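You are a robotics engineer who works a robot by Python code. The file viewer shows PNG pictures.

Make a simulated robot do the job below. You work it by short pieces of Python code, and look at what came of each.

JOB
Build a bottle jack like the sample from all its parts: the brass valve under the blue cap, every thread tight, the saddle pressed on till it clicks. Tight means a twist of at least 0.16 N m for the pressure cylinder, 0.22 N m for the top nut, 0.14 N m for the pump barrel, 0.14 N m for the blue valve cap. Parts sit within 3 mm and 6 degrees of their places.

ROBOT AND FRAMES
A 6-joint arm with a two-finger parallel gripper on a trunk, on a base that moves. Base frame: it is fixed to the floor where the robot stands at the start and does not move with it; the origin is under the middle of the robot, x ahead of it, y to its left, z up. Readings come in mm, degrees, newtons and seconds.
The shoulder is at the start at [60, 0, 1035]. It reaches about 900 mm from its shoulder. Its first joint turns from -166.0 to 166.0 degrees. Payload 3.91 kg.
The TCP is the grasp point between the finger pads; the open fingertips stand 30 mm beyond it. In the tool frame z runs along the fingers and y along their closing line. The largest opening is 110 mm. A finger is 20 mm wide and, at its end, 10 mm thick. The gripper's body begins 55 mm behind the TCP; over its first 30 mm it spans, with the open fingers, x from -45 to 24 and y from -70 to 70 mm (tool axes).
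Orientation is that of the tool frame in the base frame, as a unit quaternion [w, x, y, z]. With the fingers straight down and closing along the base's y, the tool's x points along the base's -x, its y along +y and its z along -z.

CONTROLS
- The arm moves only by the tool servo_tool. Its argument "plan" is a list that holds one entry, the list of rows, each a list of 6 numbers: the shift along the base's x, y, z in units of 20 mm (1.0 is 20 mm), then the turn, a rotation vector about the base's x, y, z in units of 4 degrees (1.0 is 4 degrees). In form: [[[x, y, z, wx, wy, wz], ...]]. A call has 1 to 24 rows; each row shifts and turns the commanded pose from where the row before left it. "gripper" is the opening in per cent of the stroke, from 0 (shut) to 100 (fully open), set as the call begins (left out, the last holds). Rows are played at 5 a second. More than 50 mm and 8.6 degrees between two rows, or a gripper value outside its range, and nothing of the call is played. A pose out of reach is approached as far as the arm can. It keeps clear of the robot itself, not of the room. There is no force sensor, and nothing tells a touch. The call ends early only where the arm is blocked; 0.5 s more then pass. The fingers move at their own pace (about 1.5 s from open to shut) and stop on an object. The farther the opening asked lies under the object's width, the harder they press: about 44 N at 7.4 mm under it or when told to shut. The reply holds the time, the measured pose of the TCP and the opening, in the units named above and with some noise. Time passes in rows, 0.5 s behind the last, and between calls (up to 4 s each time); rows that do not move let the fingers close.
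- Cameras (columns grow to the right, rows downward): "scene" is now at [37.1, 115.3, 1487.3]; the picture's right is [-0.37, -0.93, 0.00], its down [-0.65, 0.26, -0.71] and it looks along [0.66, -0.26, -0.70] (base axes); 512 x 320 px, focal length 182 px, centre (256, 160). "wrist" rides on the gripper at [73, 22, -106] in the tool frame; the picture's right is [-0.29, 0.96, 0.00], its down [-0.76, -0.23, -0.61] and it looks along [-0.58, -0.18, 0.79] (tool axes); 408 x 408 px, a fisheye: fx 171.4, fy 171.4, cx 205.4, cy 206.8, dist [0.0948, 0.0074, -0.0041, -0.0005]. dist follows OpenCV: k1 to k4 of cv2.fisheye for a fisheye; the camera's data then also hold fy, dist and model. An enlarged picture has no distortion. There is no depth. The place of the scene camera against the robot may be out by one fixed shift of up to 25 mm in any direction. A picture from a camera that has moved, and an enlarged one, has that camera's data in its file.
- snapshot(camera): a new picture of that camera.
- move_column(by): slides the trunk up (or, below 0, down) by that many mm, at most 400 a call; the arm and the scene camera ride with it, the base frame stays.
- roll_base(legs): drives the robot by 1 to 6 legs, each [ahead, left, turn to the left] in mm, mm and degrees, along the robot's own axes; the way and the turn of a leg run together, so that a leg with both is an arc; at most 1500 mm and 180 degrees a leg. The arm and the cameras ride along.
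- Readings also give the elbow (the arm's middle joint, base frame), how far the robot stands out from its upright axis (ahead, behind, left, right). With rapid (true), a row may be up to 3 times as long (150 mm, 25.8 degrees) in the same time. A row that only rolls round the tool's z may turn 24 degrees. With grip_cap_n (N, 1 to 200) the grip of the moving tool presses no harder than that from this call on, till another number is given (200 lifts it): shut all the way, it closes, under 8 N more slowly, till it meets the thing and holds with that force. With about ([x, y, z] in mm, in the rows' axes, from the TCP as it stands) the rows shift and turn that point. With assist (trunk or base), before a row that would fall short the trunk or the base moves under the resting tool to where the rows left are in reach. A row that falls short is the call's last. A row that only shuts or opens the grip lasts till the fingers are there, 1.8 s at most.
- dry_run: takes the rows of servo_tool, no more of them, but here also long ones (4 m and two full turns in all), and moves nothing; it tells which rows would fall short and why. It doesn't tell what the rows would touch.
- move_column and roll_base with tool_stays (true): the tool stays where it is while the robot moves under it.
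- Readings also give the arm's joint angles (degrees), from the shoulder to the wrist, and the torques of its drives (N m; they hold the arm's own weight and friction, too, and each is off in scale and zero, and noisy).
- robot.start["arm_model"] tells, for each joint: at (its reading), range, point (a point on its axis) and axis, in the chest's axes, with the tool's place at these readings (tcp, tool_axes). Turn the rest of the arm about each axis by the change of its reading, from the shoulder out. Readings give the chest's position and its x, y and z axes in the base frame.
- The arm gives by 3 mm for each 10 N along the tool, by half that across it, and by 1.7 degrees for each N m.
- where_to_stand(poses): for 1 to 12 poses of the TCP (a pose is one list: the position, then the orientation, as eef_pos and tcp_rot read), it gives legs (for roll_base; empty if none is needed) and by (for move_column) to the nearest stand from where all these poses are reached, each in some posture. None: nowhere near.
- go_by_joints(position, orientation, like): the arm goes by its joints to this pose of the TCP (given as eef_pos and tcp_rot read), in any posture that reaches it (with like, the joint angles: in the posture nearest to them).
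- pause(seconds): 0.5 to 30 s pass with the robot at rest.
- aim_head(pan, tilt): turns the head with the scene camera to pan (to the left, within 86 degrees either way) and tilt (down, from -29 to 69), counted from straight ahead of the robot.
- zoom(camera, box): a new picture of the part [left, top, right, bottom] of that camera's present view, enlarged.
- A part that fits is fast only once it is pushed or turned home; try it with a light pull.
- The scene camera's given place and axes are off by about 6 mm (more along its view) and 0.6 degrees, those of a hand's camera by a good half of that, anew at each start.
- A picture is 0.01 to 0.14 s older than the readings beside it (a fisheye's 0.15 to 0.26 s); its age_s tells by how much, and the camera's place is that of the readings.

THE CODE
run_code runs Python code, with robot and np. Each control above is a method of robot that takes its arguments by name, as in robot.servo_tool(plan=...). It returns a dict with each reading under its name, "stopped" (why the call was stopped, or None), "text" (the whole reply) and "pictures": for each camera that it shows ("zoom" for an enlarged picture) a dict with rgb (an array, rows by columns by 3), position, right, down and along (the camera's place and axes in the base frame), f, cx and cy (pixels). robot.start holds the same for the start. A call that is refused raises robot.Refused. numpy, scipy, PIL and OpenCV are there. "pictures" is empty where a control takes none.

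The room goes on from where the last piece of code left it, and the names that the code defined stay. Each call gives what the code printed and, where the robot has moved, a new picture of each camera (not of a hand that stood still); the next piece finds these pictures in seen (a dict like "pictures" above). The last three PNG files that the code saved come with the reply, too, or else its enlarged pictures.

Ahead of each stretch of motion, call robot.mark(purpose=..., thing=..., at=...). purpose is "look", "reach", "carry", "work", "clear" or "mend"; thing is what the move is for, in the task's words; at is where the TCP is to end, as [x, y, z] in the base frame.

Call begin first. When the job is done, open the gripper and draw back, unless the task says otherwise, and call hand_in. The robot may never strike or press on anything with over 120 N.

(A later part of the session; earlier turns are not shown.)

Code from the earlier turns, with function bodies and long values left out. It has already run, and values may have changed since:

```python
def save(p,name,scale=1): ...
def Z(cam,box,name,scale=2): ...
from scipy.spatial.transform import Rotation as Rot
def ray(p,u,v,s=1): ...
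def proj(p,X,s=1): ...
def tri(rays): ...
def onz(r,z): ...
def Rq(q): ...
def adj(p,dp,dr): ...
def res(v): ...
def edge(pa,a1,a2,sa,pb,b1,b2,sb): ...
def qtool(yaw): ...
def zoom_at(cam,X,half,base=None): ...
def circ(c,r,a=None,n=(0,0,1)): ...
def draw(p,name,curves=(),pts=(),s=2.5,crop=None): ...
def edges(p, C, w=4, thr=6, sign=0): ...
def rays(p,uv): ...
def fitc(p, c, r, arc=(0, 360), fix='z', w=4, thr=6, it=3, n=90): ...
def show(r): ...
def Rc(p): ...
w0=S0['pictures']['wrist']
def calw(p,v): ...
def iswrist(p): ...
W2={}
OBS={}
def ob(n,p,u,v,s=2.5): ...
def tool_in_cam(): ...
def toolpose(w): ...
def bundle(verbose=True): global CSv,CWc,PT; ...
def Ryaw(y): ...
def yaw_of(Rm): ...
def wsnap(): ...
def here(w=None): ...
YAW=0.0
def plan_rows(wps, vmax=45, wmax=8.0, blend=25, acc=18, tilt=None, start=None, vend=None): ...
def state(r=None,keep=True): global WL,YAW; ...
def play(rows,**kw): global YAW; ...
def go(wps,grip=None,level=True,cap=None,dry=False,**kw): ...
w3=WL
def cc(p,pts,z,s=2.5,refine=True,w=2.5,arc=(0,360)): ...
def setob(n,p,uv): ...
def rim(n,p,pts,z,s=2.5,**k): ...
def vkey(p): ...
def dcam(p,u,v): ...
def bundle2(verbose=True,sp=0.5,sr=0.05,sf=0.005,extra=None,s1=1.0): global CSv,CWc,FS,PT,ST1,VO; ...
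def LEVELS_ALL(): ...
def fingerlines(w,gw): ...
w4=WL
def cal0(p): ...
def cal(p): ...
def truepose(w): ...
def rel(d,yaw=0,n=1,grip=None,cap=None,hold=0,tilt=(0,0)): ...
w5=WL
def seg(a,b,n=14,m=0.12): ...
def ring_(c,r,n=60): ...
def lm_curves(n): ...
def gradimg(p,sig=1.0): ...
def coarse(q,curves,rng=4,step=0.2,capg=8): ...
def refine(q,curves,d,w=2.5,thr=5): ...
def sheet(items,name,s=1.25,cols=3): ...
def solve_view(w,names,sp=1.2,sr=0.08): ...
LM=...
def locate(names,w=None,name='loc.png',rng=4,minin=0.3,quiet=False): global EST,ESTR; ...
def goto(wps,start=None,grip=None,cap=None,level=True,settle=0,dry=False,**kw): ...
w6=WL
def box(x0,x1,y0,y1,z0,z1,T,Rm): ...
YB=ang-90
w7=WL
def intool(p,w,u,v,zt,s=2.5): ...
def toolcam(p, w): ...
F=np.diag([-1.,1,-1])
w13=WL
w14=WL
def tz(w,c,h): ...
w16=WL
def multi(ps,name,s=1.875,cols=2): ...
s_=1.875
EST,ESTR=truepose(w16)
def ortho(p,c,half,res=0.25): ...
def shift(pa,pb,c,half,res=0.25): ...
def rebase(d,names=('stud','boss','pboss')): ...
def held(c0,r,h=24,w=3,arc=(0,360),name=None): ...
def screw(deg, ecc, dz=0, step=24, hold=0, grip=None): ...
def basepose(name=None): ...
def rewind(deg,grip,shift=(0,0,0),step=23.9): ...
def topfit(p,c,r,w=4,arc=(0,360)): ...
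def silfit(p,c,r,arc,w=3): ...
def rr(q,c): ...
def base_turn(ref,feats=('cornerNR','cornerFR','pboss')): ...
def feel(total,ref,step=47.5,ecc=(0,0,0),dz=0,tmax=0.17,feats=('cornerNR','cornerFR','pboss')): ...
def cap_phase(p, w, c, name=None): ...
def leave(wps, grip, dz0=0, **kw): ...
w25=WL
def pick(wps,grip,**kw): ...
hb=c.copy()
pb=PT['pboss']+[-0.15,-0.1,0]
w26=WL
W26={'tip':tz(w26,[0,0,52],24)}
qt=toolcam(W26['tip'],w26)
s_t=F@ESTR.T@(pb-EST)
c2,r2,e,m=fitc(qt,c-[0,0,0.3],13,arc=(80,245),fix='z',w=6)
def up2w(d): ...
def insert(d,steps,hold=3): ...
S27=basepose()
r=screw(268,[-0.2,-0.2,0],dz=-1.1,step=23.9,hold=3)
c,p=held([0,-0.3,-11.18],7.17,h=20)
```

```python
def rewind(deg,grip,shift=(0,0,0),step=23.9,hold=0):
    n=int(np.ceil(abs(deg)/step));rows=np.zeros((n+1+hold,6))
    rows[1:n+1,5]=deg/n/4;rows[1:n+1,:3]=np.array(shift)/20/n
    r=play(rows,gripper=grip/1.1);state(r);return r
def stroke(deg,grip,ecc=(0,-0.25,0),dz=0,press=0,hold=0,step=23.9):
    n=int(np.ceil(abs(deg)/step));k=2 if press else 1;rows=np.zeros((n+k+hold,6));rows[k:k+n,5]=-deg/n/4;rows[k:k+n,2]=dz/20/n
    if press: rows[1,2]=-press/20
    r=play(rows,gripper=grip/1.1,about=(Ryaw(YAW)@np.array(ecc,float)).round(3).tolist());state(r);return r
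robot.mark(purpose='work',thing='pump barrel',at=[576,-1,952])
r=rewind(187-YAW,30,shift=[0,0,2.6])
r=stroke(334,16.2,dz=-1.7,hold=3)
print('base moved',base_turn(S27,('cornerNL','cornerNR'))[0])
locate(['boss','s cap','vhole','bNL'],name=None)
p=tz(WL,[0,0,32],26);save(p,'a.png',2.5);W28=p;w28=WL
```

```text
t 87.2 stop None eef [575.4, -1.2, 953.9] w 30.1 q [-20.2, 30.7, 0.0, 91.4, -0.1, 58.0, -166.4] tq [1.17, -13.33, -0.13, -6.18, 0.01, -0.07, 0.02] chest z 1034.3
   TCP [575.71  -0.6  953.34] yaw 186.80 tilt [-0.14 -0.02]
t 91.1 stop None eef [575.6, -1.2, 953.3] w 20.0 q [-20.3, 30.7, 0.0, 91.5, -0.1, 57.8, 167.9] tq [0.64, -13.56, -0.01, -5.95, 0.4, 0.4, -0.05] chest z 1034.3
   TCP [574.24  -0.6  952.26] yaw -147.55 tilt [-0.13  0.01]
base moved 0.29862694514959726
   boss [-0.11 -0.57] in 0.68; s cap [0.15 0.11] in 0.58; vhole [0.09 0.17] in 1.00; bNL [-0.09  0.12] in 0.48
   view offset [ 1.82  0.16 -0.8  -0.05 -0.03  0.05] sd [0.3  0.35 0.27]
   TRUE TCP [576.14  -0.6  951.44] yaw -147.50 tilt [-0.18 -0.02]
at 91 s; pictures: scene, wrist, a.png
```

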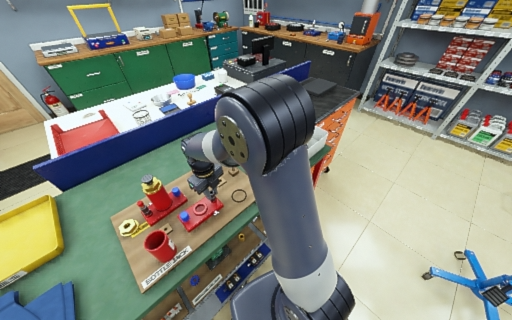

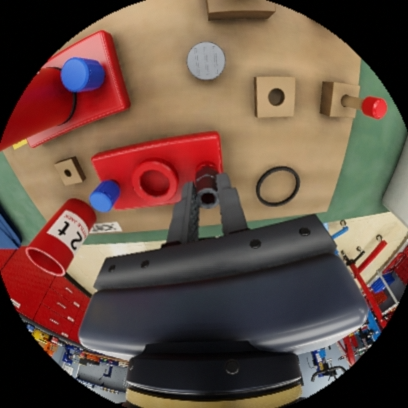

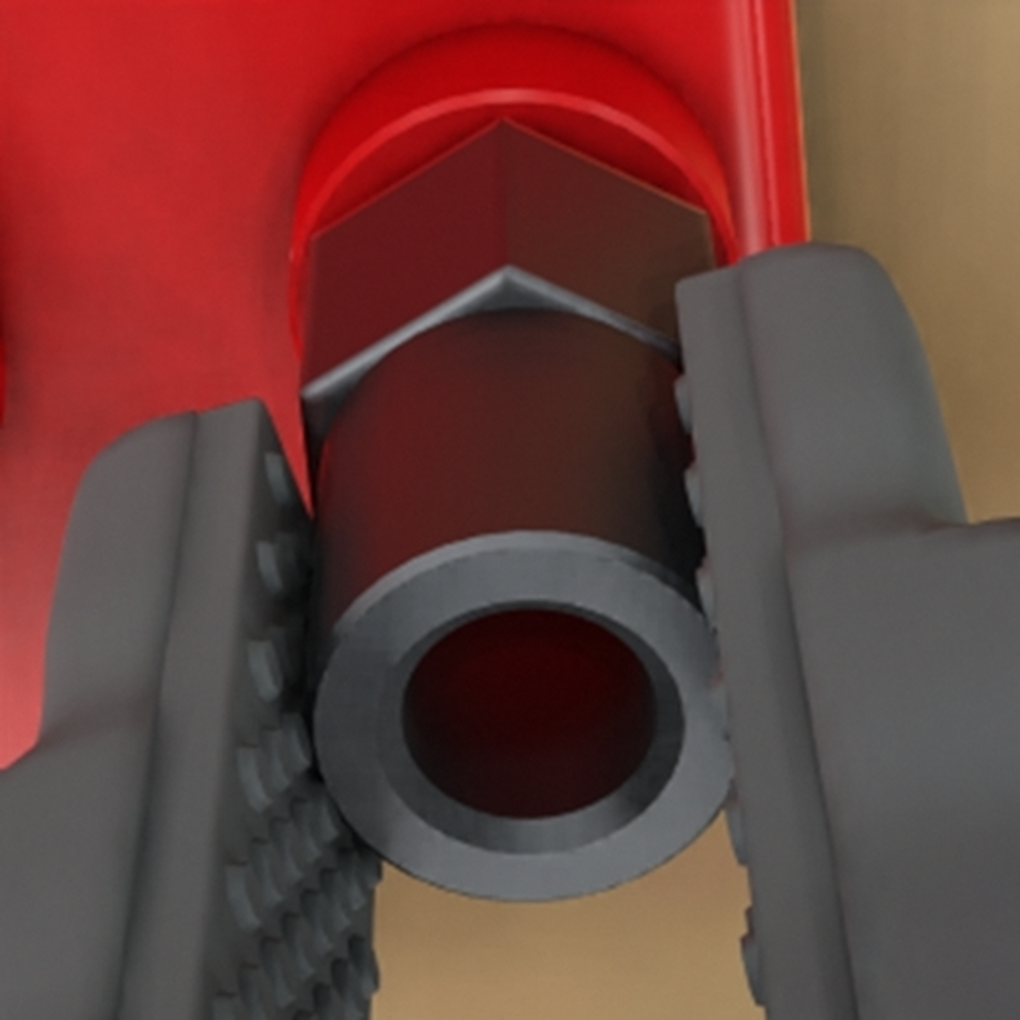

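```python
robot.mark(purpose='work',thing='pump barrel',at=[576,-1,950])
r=rewind(187-YAW,30)
r=stroke(334,16.6,dz=-1.5,hold=3)
print('base moved',base_turn(S27,('cornerNL','cornerNR'))[0])
locate(['boss','s cap','vhole','bNL'],name=None)
p=tz(WL,[0,0,32],26);save(p,'a.png',2.5);W29=p;w29=WL
```

```text
t 94.8 stop None eef [575.6, -1.7, 953.7] w 29.8 q [-20.2, 30.9, 0.0, 91.2, -0.1, 58.2, -167.1] tq [1.88, -13.38, 0.03, -6.49, 0.13, 0.05, 0.07] chest z 1034.3
   TCP [575.94  -0.75 952.04] yaw 187.37 tilt [-0.2   0.22]
t 98.8 stop None eef [576.1, -0.7, 951.6] w 20.1 q [-20.2, 31.1, 0.0, 91.3, 0.0, 57.8, 167.3] tq [1.13, -13.72, -0.05, -7.8, 0.26, -0.42, 0.04] chest z 1034.3
   TCP [575.78  -1.05 949.87] yaw -147.05 tilt [-0.03  0.2 ]
base moved 0.42772919799435255
   boss [-0.08 -0.68] in 0.92; s cap [0.09 0.16] in 0.60; vhole [-0.01  0.2 ] in 1.00; bNL [-0.11  0.08] in 0.43
   view offset [ 0.53  0.44  0.   -0.07 -0.02  0.01] sd [0.28 0.41 0.28]
   TRUE TCP [576.35  -0.76 949.87] yaw -147.04 tilt [-0.1   0.18]
at 99 s; pictures: scene, wrist, a.png
```

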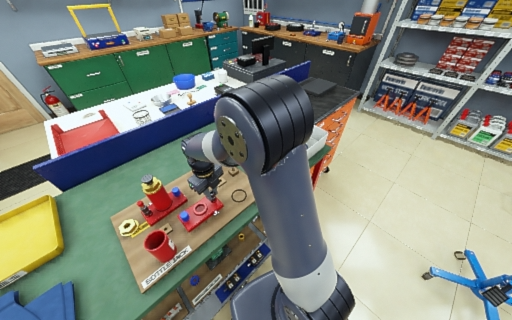

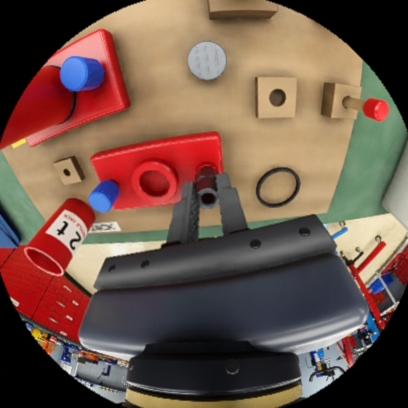

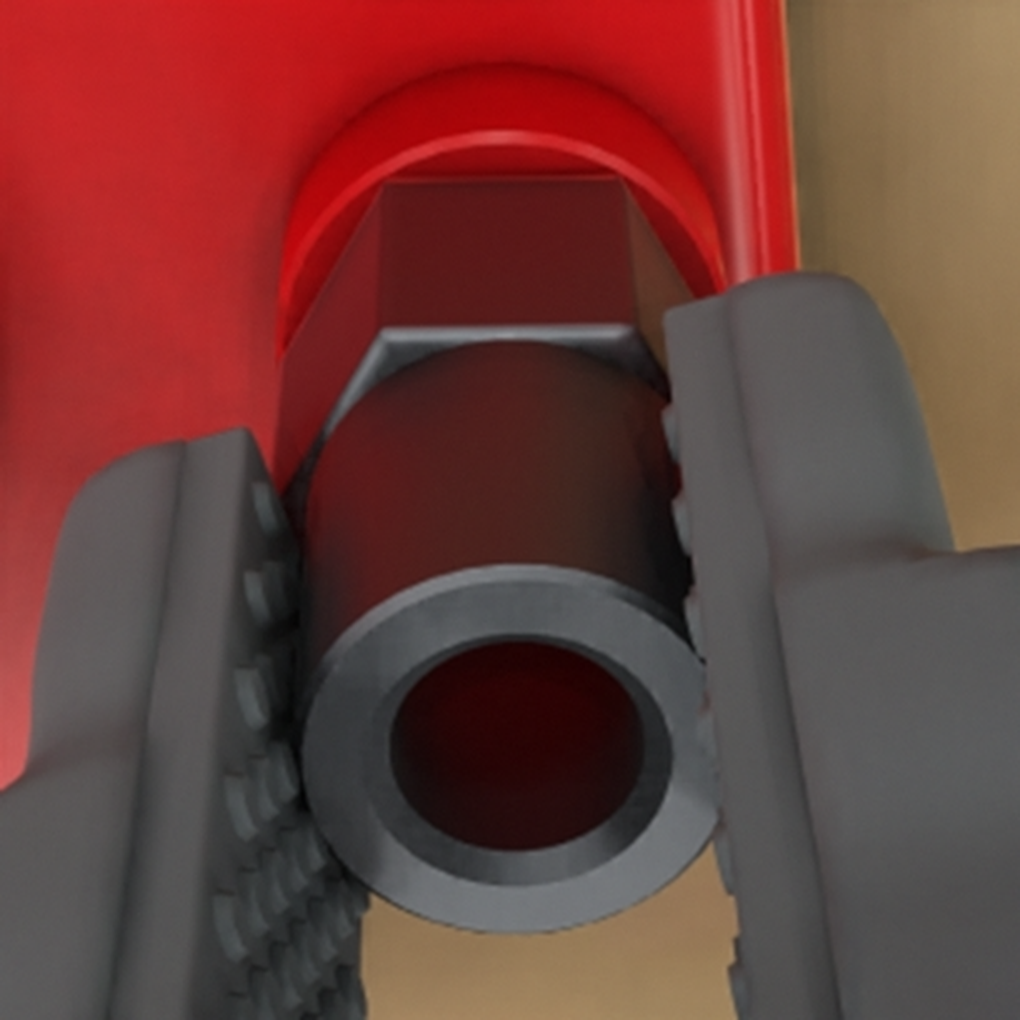

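```python
def hex_az(p,w,c,z,pts):
    q=cal(p);return [round(float(np.degrees(np.arctan2(*(onz(ray(q,u,v,2.5),z)-c)[[1,0]]))),1) for u,v in pts]
print('hex corners',hex_az(W29,w29,PT['pboss'],899.6,[(385,180),(622,177)]))
robot.mark(purpose='work',thing='pump barrel',at=[576,-1,950])
r=rewind(238,30,shift=[0,0,1.5])
r=stroke(167,16.6,dz=-0.6,press=2.5,hold=3)
print('base moved',base_turn(S27,('cornerNL','cornerNR'))[0])
locate(['boss','s cap','vhole','bNL'],name=None)
p=tz(WL,[0,0,32],26);save(p,'a.png',2.5);W30=p;w30=WL
```

```text
hex corners [47.7, -17.4]
t 101.7 stop None eef [575.3, 0.0, 953.7] w 29.8 q [-20.2, 30.7, 0.0, 91.5, 0.1, 57.9, -71.3] tq [1.26, -13.22, -0.05, -6.23, 0.01, -0.02, 0.04] chest z 1034.3
   TCP [574.98   0.42 952.56] yaw 91.64 tilt [0.06 0.06]
t 104.5 stop None eef [575.5, -0.2, 950.5] w 19.7 q [-20.2, 31.1, 0.0, 91.5, -0.1, 57.5, 95.8] tq [1.05, -12.49, -0.06, -6.97, 0.53, -0.46, 0.25] chest z 1034.3
   TCP [575.79  -0.53 948.41] yaw -75.53 tilt [-0.15  0.06]
base moved 0.2244633763414991
   boss [ 0.03 -0.05] in 0.82; s cap [0.49 0.27] in 0.45; vhole [0.61 0.38] in 0.35; bNL [-0.15  0.01] in 0.73
   view offset [-0.22  0.42  0.19 -0.03 -0.02  0.23] sd [0.27 0.26 0.33]
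   TRUE TCP [575.94  -0.18 948.65] yaw -75.30 tilt [-0.18  0.04]
at 105 s; pictures: scene, wrist, a.png
```

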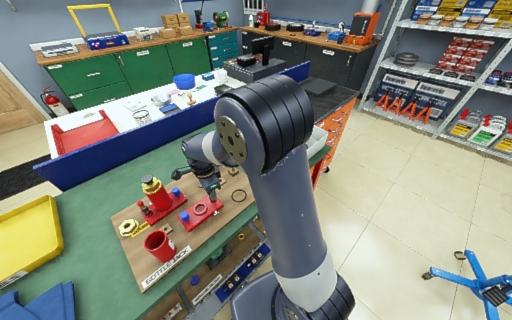

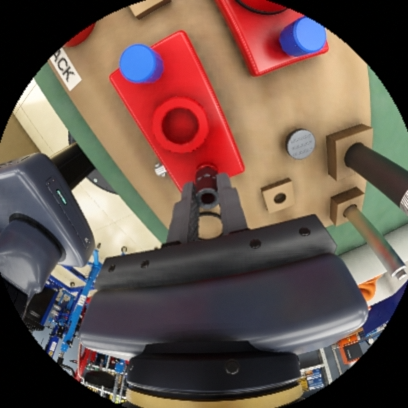

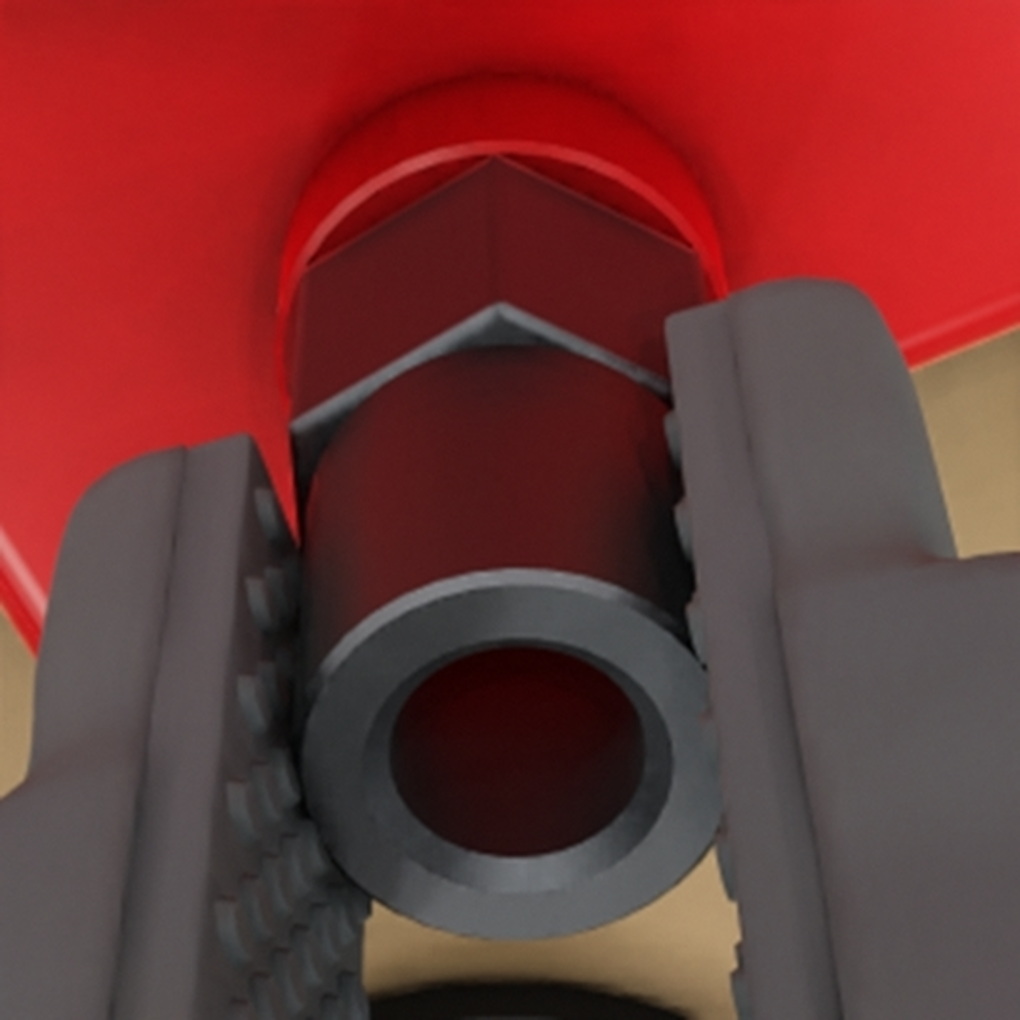

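```python
print('hex corner',hex_az(W30,w30,PT['pboss'],899.1,[(493,155)]))
robot.mark(purpose='work',thing='pump barrel',at=[576,-1,948])
r=stroke(12,0,press=2,hold=3)
print('base moved',base_turn(S27,('cornerNL','cornerNR'))[0])
locate(['boss','s cap','bNL'],name=None)
p=tz(WL,[0,0,32],26);save(p,'a.png',2.5);W31=p;w31=WL
c,_=held([0,-0.3,-9.5],7.17,h=20)
```

```text
hex corner [91.9]
t 106.1 stop None eef [575.5, -0.3, 950.3] w 20.1 q [-20.2, 31.1, 0.0, 91.5, -0.1, 57.4, 107.4] tq [1.96, -10.74, -0.05, -5.33, 0.29, -0.24, 0.38] chest z 1034.4
   TCP [573.72  -2.02 949.24] yaw -87.12 tilt [-0.16  0.1 ]
base moved 0.20032038372893843
   boss [-0.06 -0.07] in 0.56; s cap [0.87 0.19] in 0.38; bNL [0. 0.] in 0.70
   view offset [ 2.18  1.82 -0.33 -0.02 -0.04  0.04] sd [0.31 0.26 0.37]
   TRUE TCP [576.01  -0.25 948.92] yaw -87.08 tilt [-0.18  0.07]
   held [ 0.38 -0.11 -9.5 ] med 0.01
at 106 s; pictures: scene, wrist, a.png
```

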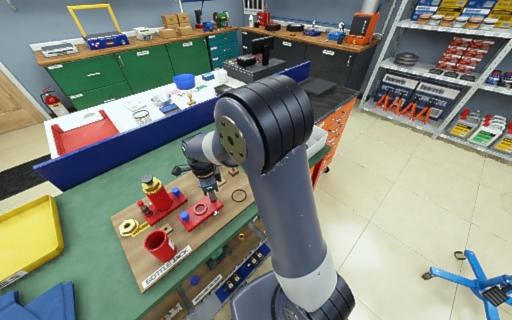

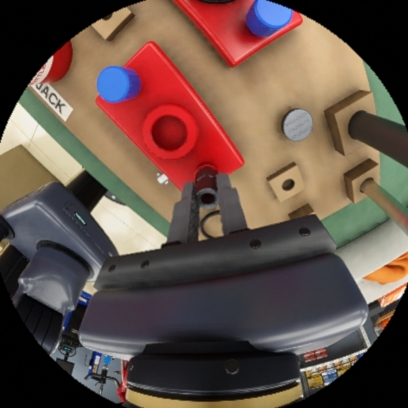

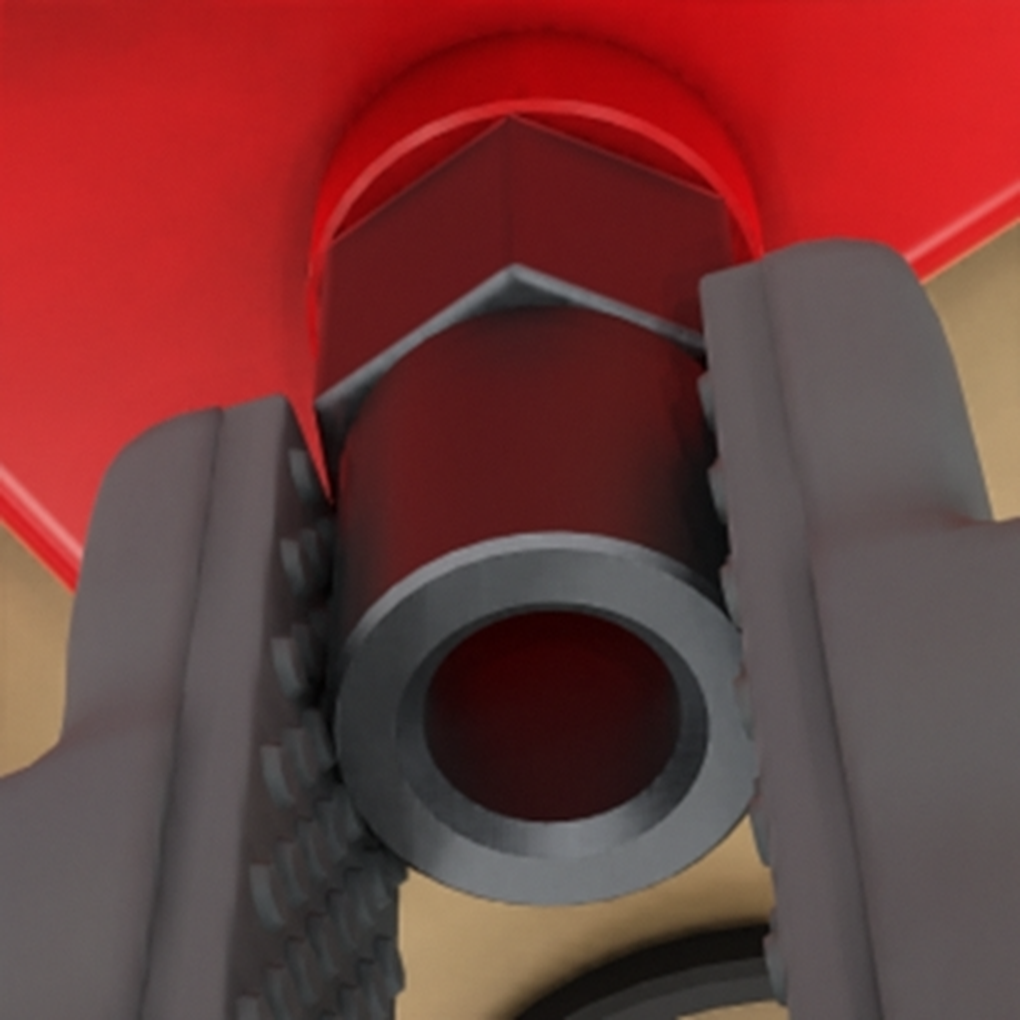

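```python
def leave(wps,grip,dz0=0,hold=3,**kw):
    rows=plan_rows(wps,start=list(EST+[0,0,dz0])+[YAW],**kw);rows=np.vstack([np.zeros((1,6)),rows,np.zeros((hold,6))])
    r=play(rows,gripper=grip/1.1);print('rows',len(rows),'aim',np.array(wps[-1]));state(r);return r
pl=PT['plunger'];YU=YB-90
robot.mark(purpose='reach',thing='pump plunger',at=[round(pl[0]),round(pl[1]),950])
r=leave([(EST[0],EST[1],992,YAW+2),(pl[0],pl[1],992,YU-2),(pl[0],pl[1],950,YU)],32,dz0=-2,vmax=45,acc=16,vend=7,blend=22)
LM['pNR']=dict(poly=['pNR','pFR','pFL'],closed=False)
locate(['plunger','bNL','ramtop'] if 'ramtop' in LM else ['plunger','bNL'])
print('plunger in tool',ESTR.T@(pl-EST))
p=tz(WL,[0,0,30],26);save(p,'a.png',2.5)
```

```text
rows 14 aim [ 699.66 -113.94  950.    -67.19]
t 110.0 stop None eef [699.9, -114.6, 951.8] w 31.9 q [-3.9, 44.1, 0.0, 69.2, -0.2, 67.0, 72.0] tq [1.32, -17.53, 0.07, -7.34, 0.1, 0.1, 0.02] chest z 1034.3
   TCP [ 700.34 -114.56  949.86] yaw -67.98 tilt [-0.29  0.29]
   plunger [ 1.44 -1.47] in 0.10; bNL [0.44 0.29] in 0.41
   view offset [ 0.12  0.6  -0.04  0.01 -0.   -0.  ] sd [0.41 0.3  1.17]
   TRUE TCP [ 700.46 -113.95  949.81] yaw -67.98 tilt [-0.29  0.29]
plunger in tool [ 0.34 -0.65 13.2 ]
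at 110 s; pictures: scene, wrist, loc.png, a.png
```

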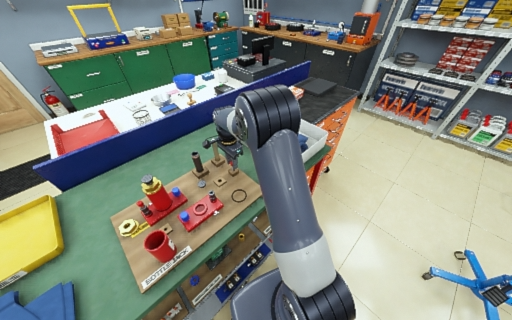

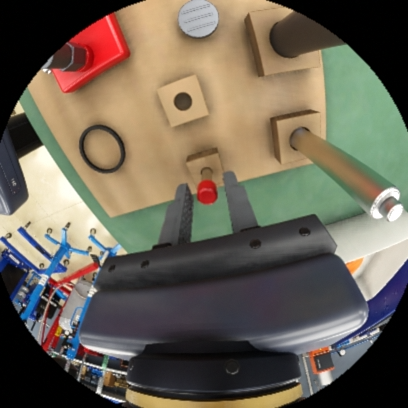

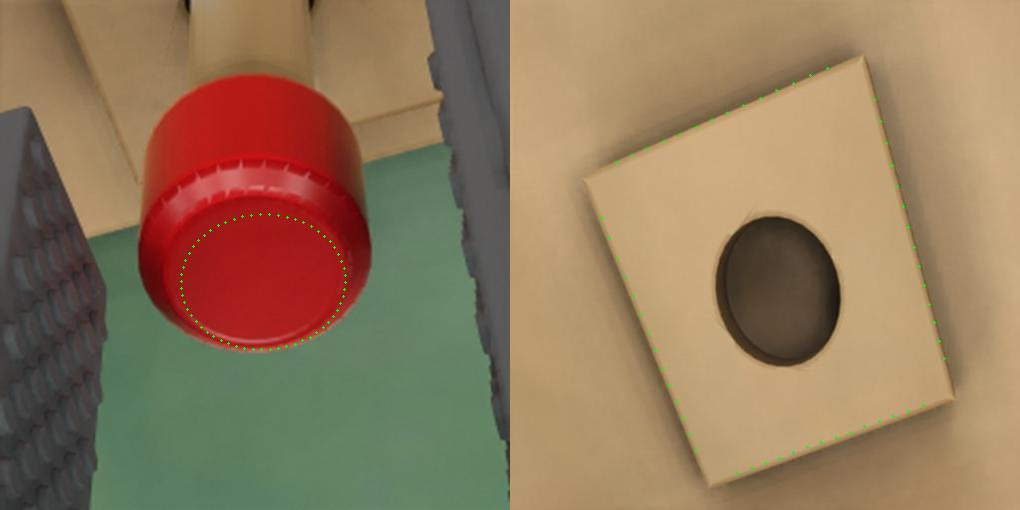

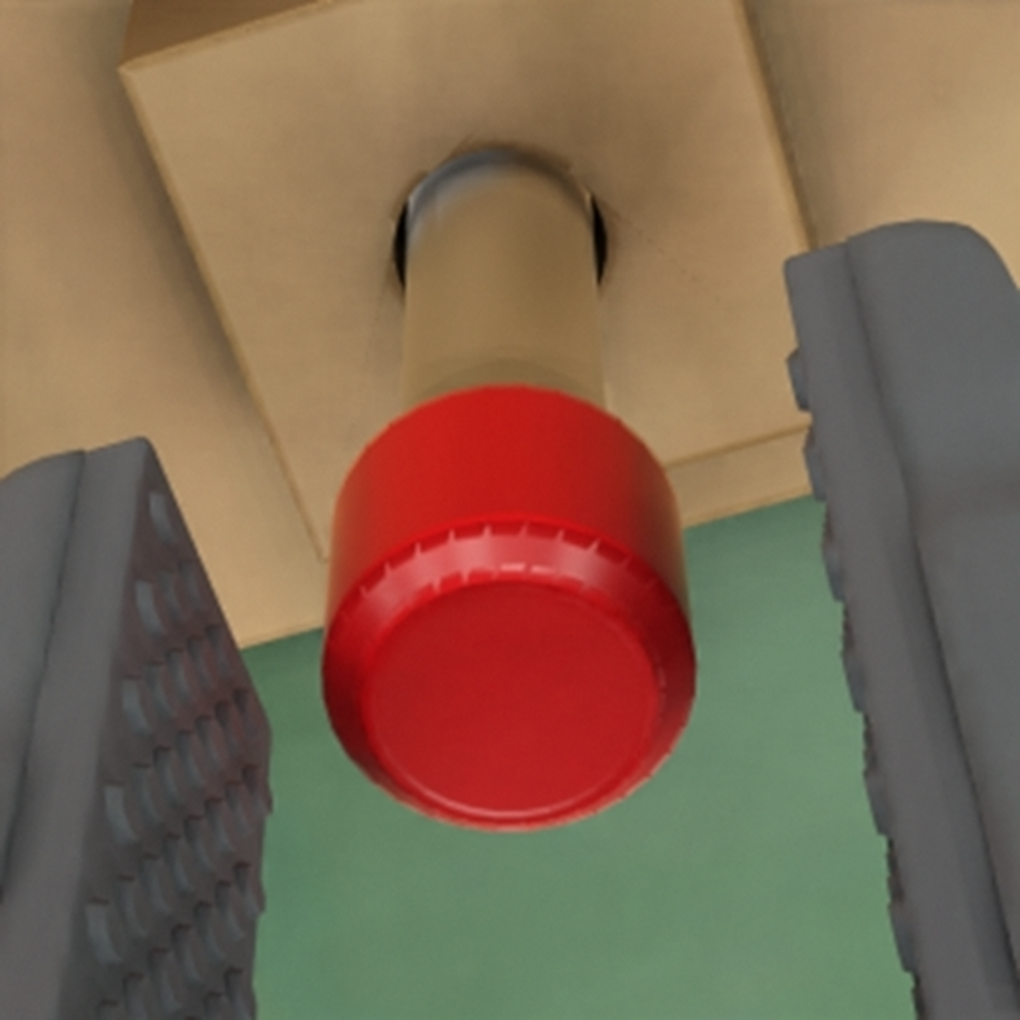

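```python
w32=WL;W32={'knob':p}
for n,(X,h) in dict(ram=(PT['ramtop']-[0,0,5],16),saddle=(PT['saddle'],22),bblk=([670.7,-45,878],30),cblk=([735,5,885],35),ring=([572,-99,872],36)).items(): W32[n]=zoom_at('wrist',X,h,w32)
multi([W32[k] for k in('ram','saddle','bblk','cblk')],'a.png');save(W32['ring'],'b.png',2.5)
```

```text
at 110 s; pictures: a.png, b.png
```

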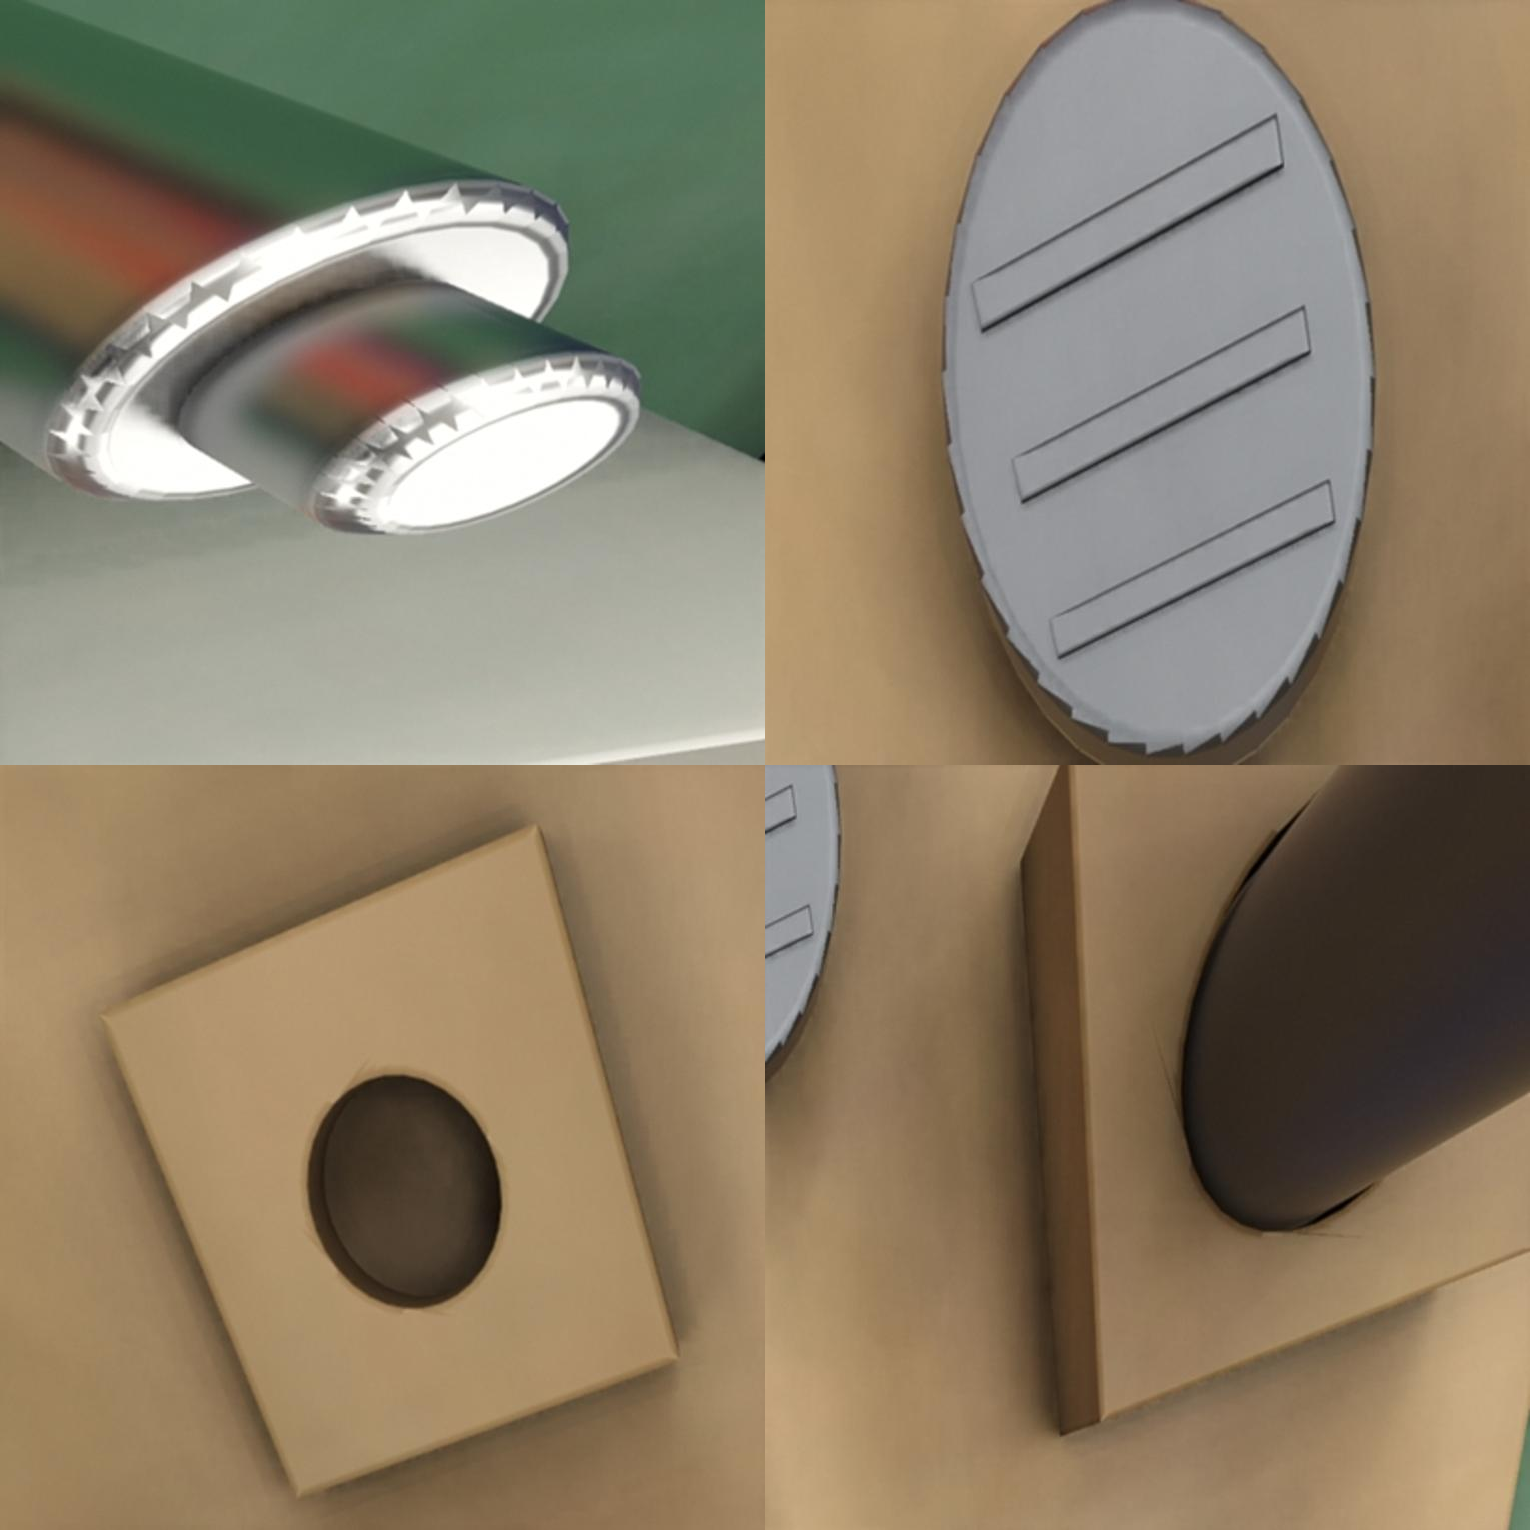

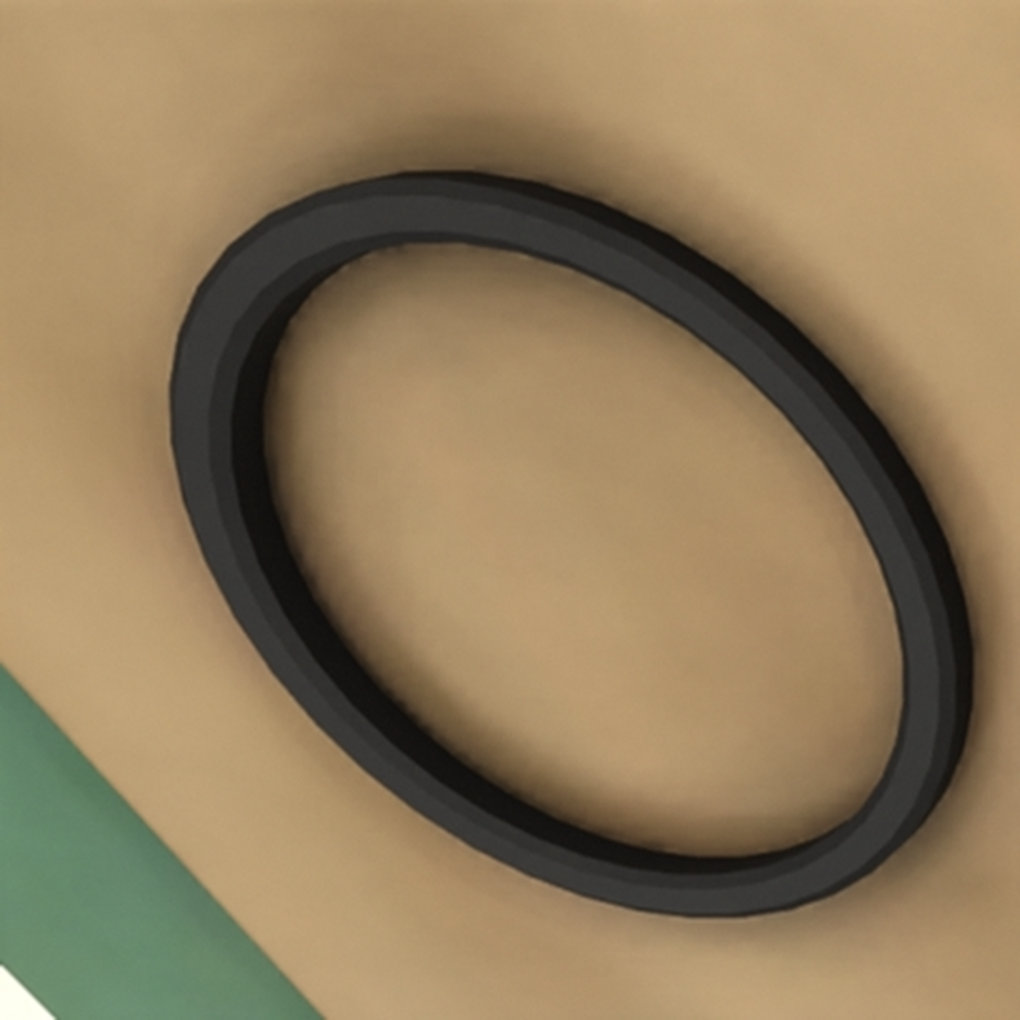

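```python
good={vkey(x) for x in (w0,W2['base'],w3,w4,w5,w6,w7,w13,w14,w16,w25,w32)}
for n in OBS:
    OBS[n]=[o for o in OBS[n] if (not iswrist(o[0])) or vkey(o[0]) in good]
for n in('plunger','bNL'): OBS[n]=[o for o in OBS[n] if vkey(o[0])!=vkey(w32)]
for n in('boss','pboss'): OBS[n]=[o for o in OBS[n] if vkey(o[0]) not in(vkey(w16),vkey(w25),vkey(w13))]
keepPT=dict(PT)
rim('ramtop',W32['ram'],[(590,398),(380,515),(410,527),(622,415)],1009,s=s_,refine=False)
ob('saddle',W32['saddle'],397,404,s_)
for n,(u,v) in dict(bNL=(103,251),bFL=(536,60),bFR=(677,592),bNR=(299,732)).items(): ob(n,W32['bblk'],u,v,s_)
ob('cNR',W32['cblk'],336,655,s_);ob('cNRb',W32['cblk'],296,671,s_);ob('cNLb',W32['cblk'],256,97,s_)
rim('plunger',W32['knob'],[(510,585),(372,700),(515,812),(657,700)],936.6,refine=False)
bundle2(verbose=['ramtop','saddle','plunger','bNL','bFL','bFR','bNR','cNR','cNRb','cNLb','cyltop','boss','pboss','s plunger'],sp=1.1,sr=0.08,s1=0.5,sf=0.002)
for n in keepPT: PT.setdefault(n,keepPT[n])
EST,ESTR=truepose(w32);print(EST,'plunger in tool',ESTR.T@(PT['plunger']-EST))
c,r_,e,m,uv=cc(W32['bblk'],[(398,310),(307,420),(415,542),(501,435)],PT['bNL'][2]-0.7,s=s_);print('bhole',c,r_)
PT['bhole']=c;OBS['bhole']=[];setob('bhole',W32['bblk'],uv);LM['bhole']=dict(r=[(r_,0)])
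LM['saddle']=dict(r=[(16.6,-0.6)])
```

```text
ramtop [ 795.27  -65.36 1009.  ] r 4.44 med 0.00 [497.06 465.29]
plunger [ 700.23 -114.71  936.6 ] r 6.67 med 0.00 [514.18 701.44]
cost 75.7 scene [ 1.77 16.24 -3.02  0.47 -0.45  0.47] wrist [-3.13 -3.16 -3.58  0.08  0.32  0.26] [0.26 0.22 0.39 0.08 0.09 0.08] f% [ 0.03 -0.01] stand1 [ 0.2  -0.08 -0.   -0.  ]
   s [  37.1  115.3 1487.3] [-0.22 -0.17 -0.15 -0.01 -0.01 -0.02]
   w [ 337.  -110.9 1252.3] [ 0.43 -0.7  -0.84 -0.01  0.04 -0.04]
   w [ 452.8  198.7 1090.7] [ 0.48  0.64  0.68  0.03 -0.03  0.01]
   w [ 457.5  197.6 1025.3] [-1.89 -0.79  0.68 -0.04  0.01 -0.02]
   s [ 149.8  -35.1 1487.3] [ 0.29  0.09 -0.03 -0.    0.01  0.02]
   w [ 458.8  199.8 1026.8] [-2.4  -0.09 -0.72  0.06 -0.01  0.04]
   w [ 460.5  126.6 1071.8] [-0.05  1.17 -0.76  0.01  0.01  0.01]
   w [ 518.9  211.5 1027.6] [ 0.87  0.32  0.72 -0.02 -0.02 -0.01]
   w [ 609.5  109.5 1068.1] [ 2.02 -0.39  1.56 -0.01 -0.02 -0.09]
   w [ 451.  -261.8 1252.6] [-1.03  0.18 -0.48 -0.02  0.04  0.02]
   w [ 753.1 -114.  1109.8] [ 0.58 -0.17 -0.64 -0.01 -0.01  0.03]
   s [ 150.8  -34.2 1487.2] [-0.03  0.09  0.16  0.01 -0.01  0.01]
   w [ 614.8  -94.7 1061.9] [-0.62 -1.25 -0.84 -0.02  0.01  0.  ]
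   w [ 694.1  -37.8 1055.5] [ 0.07  0.96 -0.45  0.01 -0.03 -0.02]
   w [ 755.9 -114.7 1011.7] [-0.59 -0.34  1.38  0.03  0.01  0.02]
   s [ 150.   -33.7 1487.2] [-0.02  0.04 -0.    0.    0.    0.  ]
s plunger [600.45 227.44 967.08] [1.53 0.84 1.48] [0.1 0.2]
boss [553.76  52.15 902.65] [0.5  0.44 0.65] [0.8 2.  1.5 1.1 0.8 0.4 0.3 0.3]
pboss [575.85  -0.4  899.71] [0.49 0.45 0.64] [0.3 0.2 0.5 0.7 0.8 0.3 0.4]
saddle [679.88  29.54 884.4 ] [0.55 0.5  0.77] [0.5 0.6 0.6 0.3]
cyltop [756.73  23.37 986.45] [2.65 0.57 2.13] [0.1 0.1 0.1]
plunger [ 700.02 -113.83  936.98] [0.55 0.48 0.61] [1.8 0.3 0.3 0.6 0.1 0.9]
ramtop [ 792.85  -64.26 1009.66] [0.71 0.54 0.59] [0.9 0.8 0.2 0.3]
bNL [645.14 -34.58 878.84] [0.5  0.44 0.66] [2.  0.4 0.6 0.3 0.7 0.6]
bFL [681.47 -19.04 878.75] [0.52 0.46 0.68] [0.6 0.8 0.4 0.4 0.7 0.2]
bNR [660.47 -70.82 878.87] [0.52 0.45 0.67] [0.8 0.5 0.4 0.6 0.6 0.7]
bFR [696.83 -55.44 878.87] [0.53 0.47 0.67] [1.6 0.7 0.1 0.6 0.5]
cNLb [719.53  37.6  870.33] [0.59 0.54 0.73] [1.  1.  0.1 0.6]
cNR [741.11 -13.18 889.13] [0.56 0.51 0.71] [0.6 1.  0.3 0.3 0.8 0.7 0.5]
cNRb [741.05 -13.31 870.23] [0.57 0.51 0.72] [1.2 1.  0.1 0.9 0.7]
known [0.5 0.8 1.8 0.7 1.4 0.3 2.3 1.2 1.  2.  0.6 1.1 2. ]
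[ 700.43 -113.59  949.41] plunger in tool [-0.03 -0.39 12.43]
bhole [670.83 -45.05 878.14] 8.772515249154036
at 110 s; pictures: none, as the robot has not moved
```

```python
robot.mark(purpose='reach',thing='pump plunger',at=[700,-114,950])
r=rel([0,0,0],grip=14)
PT['barrel2']=np.array([575.9,-0.65,939.5]);OBS['barrel2']=[];LM['barrel2']=dict(r=[(7.17,0),(10.1,0)])
tg=PT['barrel2']+[0,0,79.4+5.5]-Ryaw(YAW)@np.array([0,-0.3,0])
robot.mark(purpose='carry',thing='pump plunger',at=[round(x) for x in tg])
r=goto([(EST[0],EST[1],1005,YAW),(tg[0]+40,tg[1]-37,1033,YAW),(*tg,YAW)],vmax=42,acc=14,vend=6,blend=[22,20],level=False,settle=3)
w33=WL;locate(['barrel2','boss','bhole','saddle','s cap'])
W33={'tip':tz(w33,[0,0,70],22),'knob':tz(w33,[0,0,35],26)};multi([W33['tip'],W33['knob']],'a.png');print('barrel in tool',ESTR.T@(PT['barrel2']-EST))
```

```text
t 111.3 stop None eef [699.4, -114.9, 951.5] w 17.0 q [-4.0, 43.9, 0.0, 69.6, -0.5, 66.4, 72.2] tq [1.92, -17.07, -0.07, -7.45, 0.13, 0.1, -0.03] chest z 1034.3
   TCP [ 699.69 -113.83  949.27] yaw -67.92 tilt [-0.5  -0.07]
rows 14 aim [ 576.18   -0.54 1024.4   -67.92]
t 114.2 stop None eef [573.8, -0.0, 1027.3] w 17.0 q [-20.2, 24.5, 0.0, 86.1, 0.2, 69.4, 88.2] tq [1.78, -11.85, 0.01, -7.54, 0.11, 0.05, 0.0] chest z 1034.3
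   TCP [ 573.53   -1.76 1025.37] yaw -67.95 tilt [0.09 0.15]
   barrel2 [-0.16  0.07] in 0.35; boss [-0.05 -0.16] in 0.61; bhole [0.17 0.05] in 1.00; saddle [-0.2   0.06] in 0.55; s cap [0.47 0.12] in 0.58
   view offset [ 0.46  2.02 -0.43  0.01  0.01 -0.  ] sd [0.32 0.32 0.37]
   TRUE TCP [ 573.97    0.27 1024.93] yaw -67.95 tilt [0.09 0.16]
barrel in tool [-1.79  1.61 85.42]
at 114 s; pictures: scene, wrist, loc.png, a.png
```

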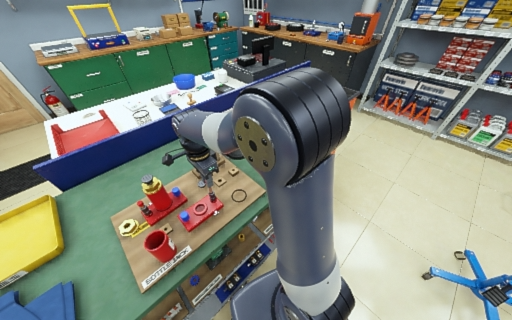

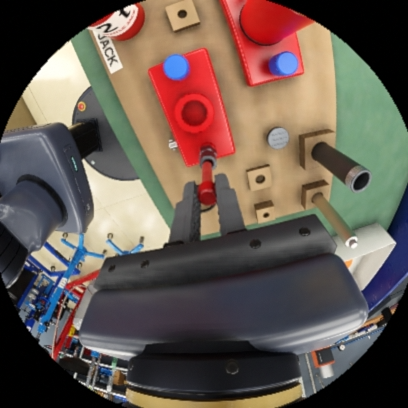

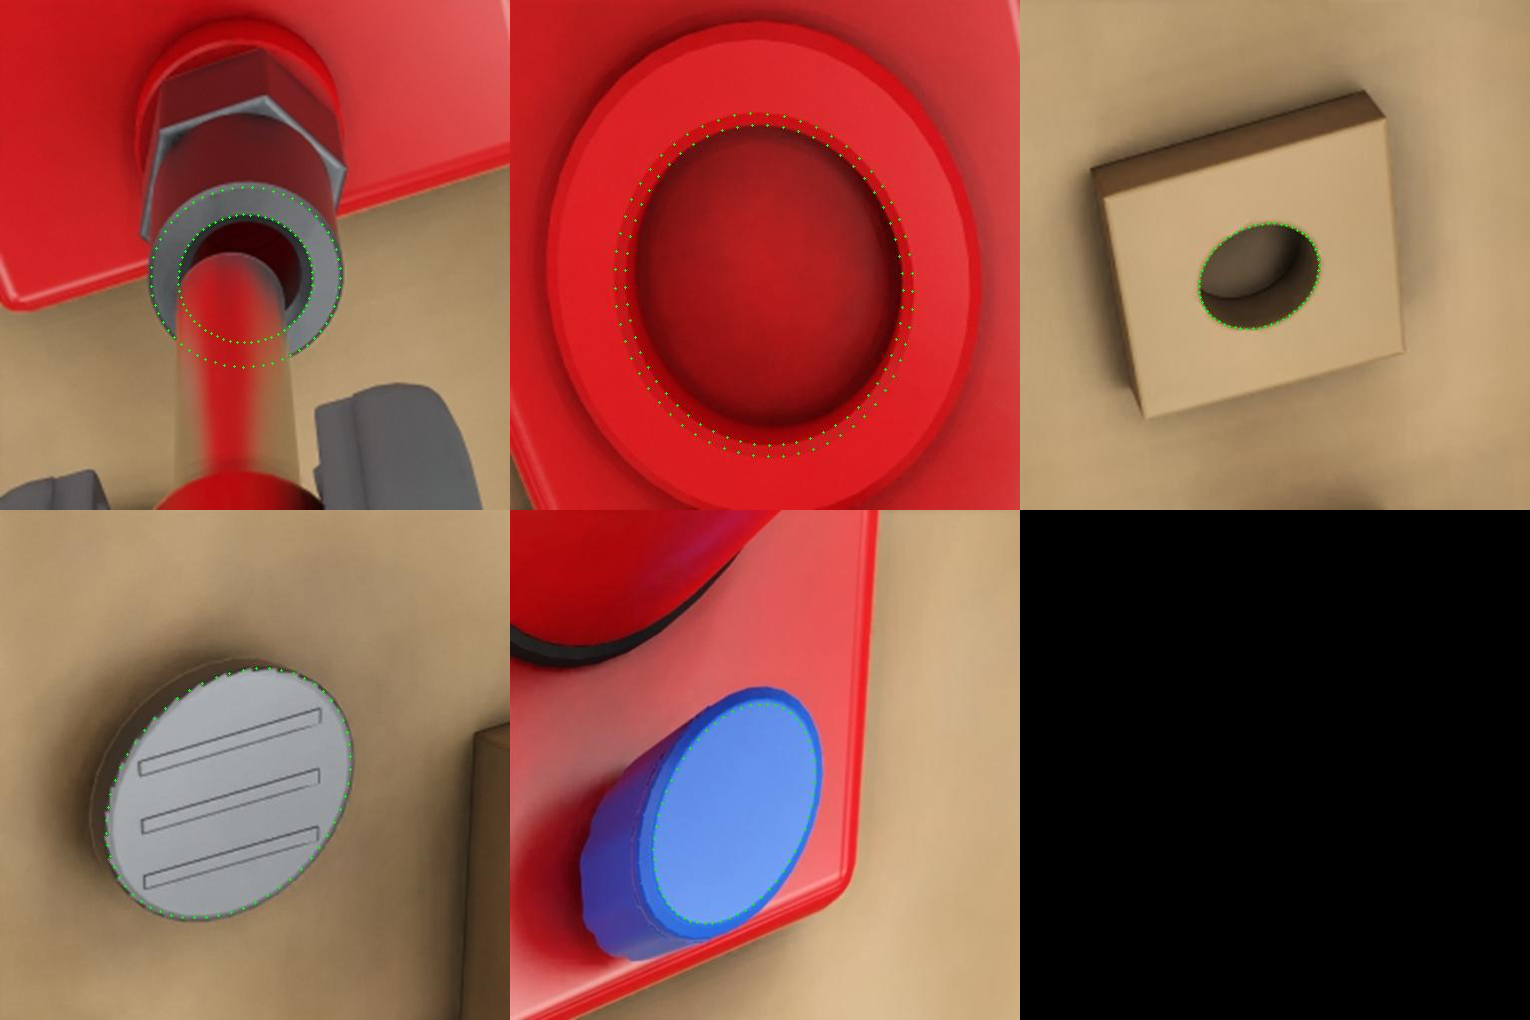

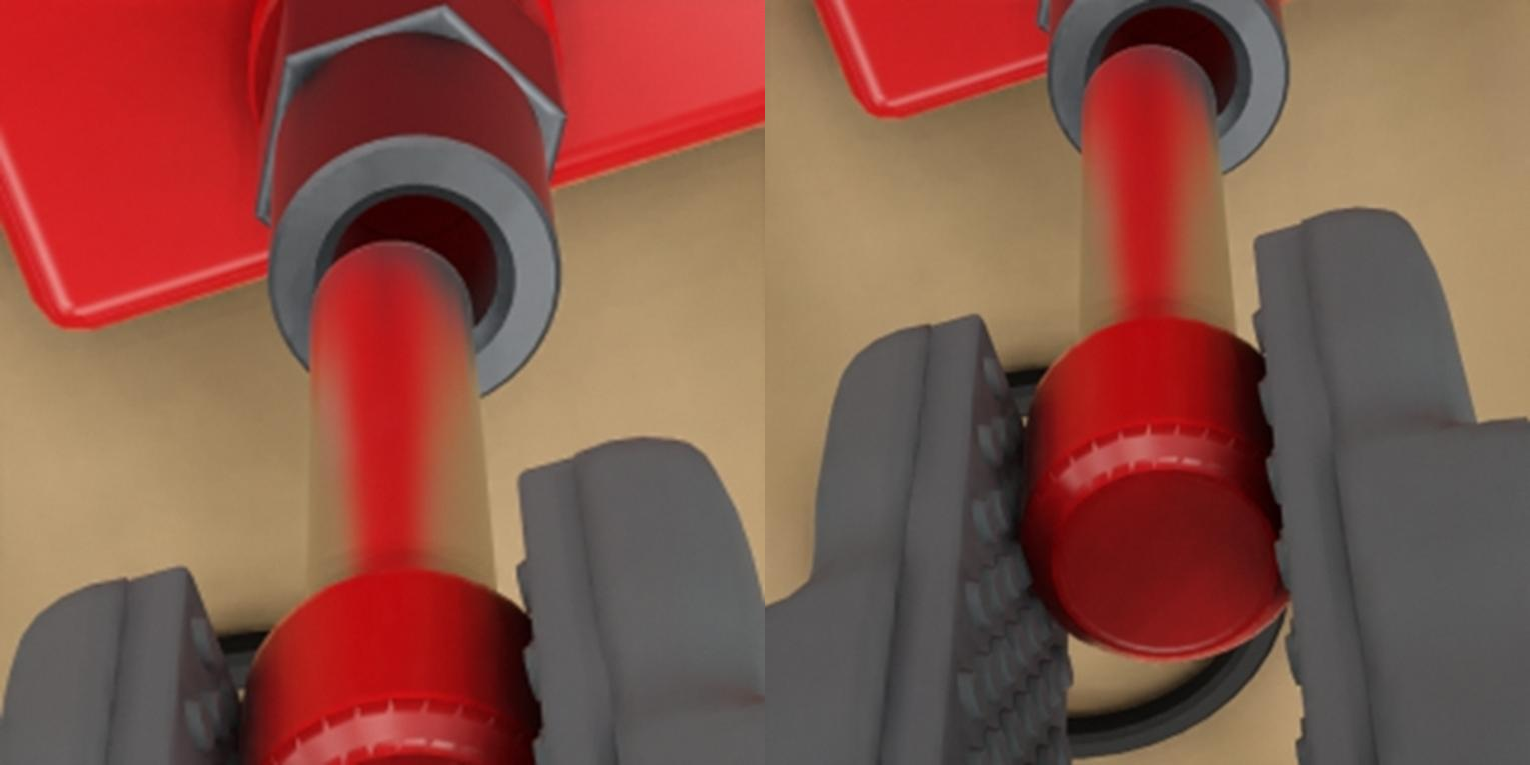

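```python
qt=toolcam(W33['tip'],w33);s_t=F@ESTR.T@(PT['barrel2']-EST)
cb,r_,e,m=fitc(qt,s_t,7.17,arc=(70,255),fix='none',w=3);print('bore',cb,m)
X=np.array([onz(ray(qt,u,v,1.875),-78.4) for u,v in[(392,241),(313,305),(471,305),(340,258),(445,258)]])[:,:2]
so=np.linalg.lstsq(np.c_[2*X,np.ones(5)],(X**2).sum(1),rcond=None)[0];ct=np.array([so[0],so[1],-78.4]);rt=np.sqrt(so[2]+so[:2]@so[:2])
ct,rt,e,m=fitc(qt,ct,rt,arc=(80,245),fix='z',w=2);print('tip',ct,rt,m)
draw(qt,'a.png',[circ(cb,7.17),circ(ct,rt)])
ps=zoom_at('scene',PT['barrel2']+[0,0,15],10)
tipw=EST+ESTR@F@ct;print('tip world',tipw)
draw(cal0(ps),'b.png',[circ(PT['barrel2'],10.1),circ(tipw,rt),circ(tipw+[0,0,30],rt)],s=5,crop=(900,400,1700,1200))
W33['cyl']=zoom_at('wrist',PT['cyltop']-[0,0,5],24,w33);save(W33['cyl'],'c.png',2.5)
```

```text
bore [  1.67   1.54 -85.42] 0.012656825481377698
tip [  0.76   0.01 -78.4 ] 5.567580011730937 0.013269712359258445
tip world [574.04  -0.3  946.53]
at 114 s; pictures: a.png, b.png, c.png
```

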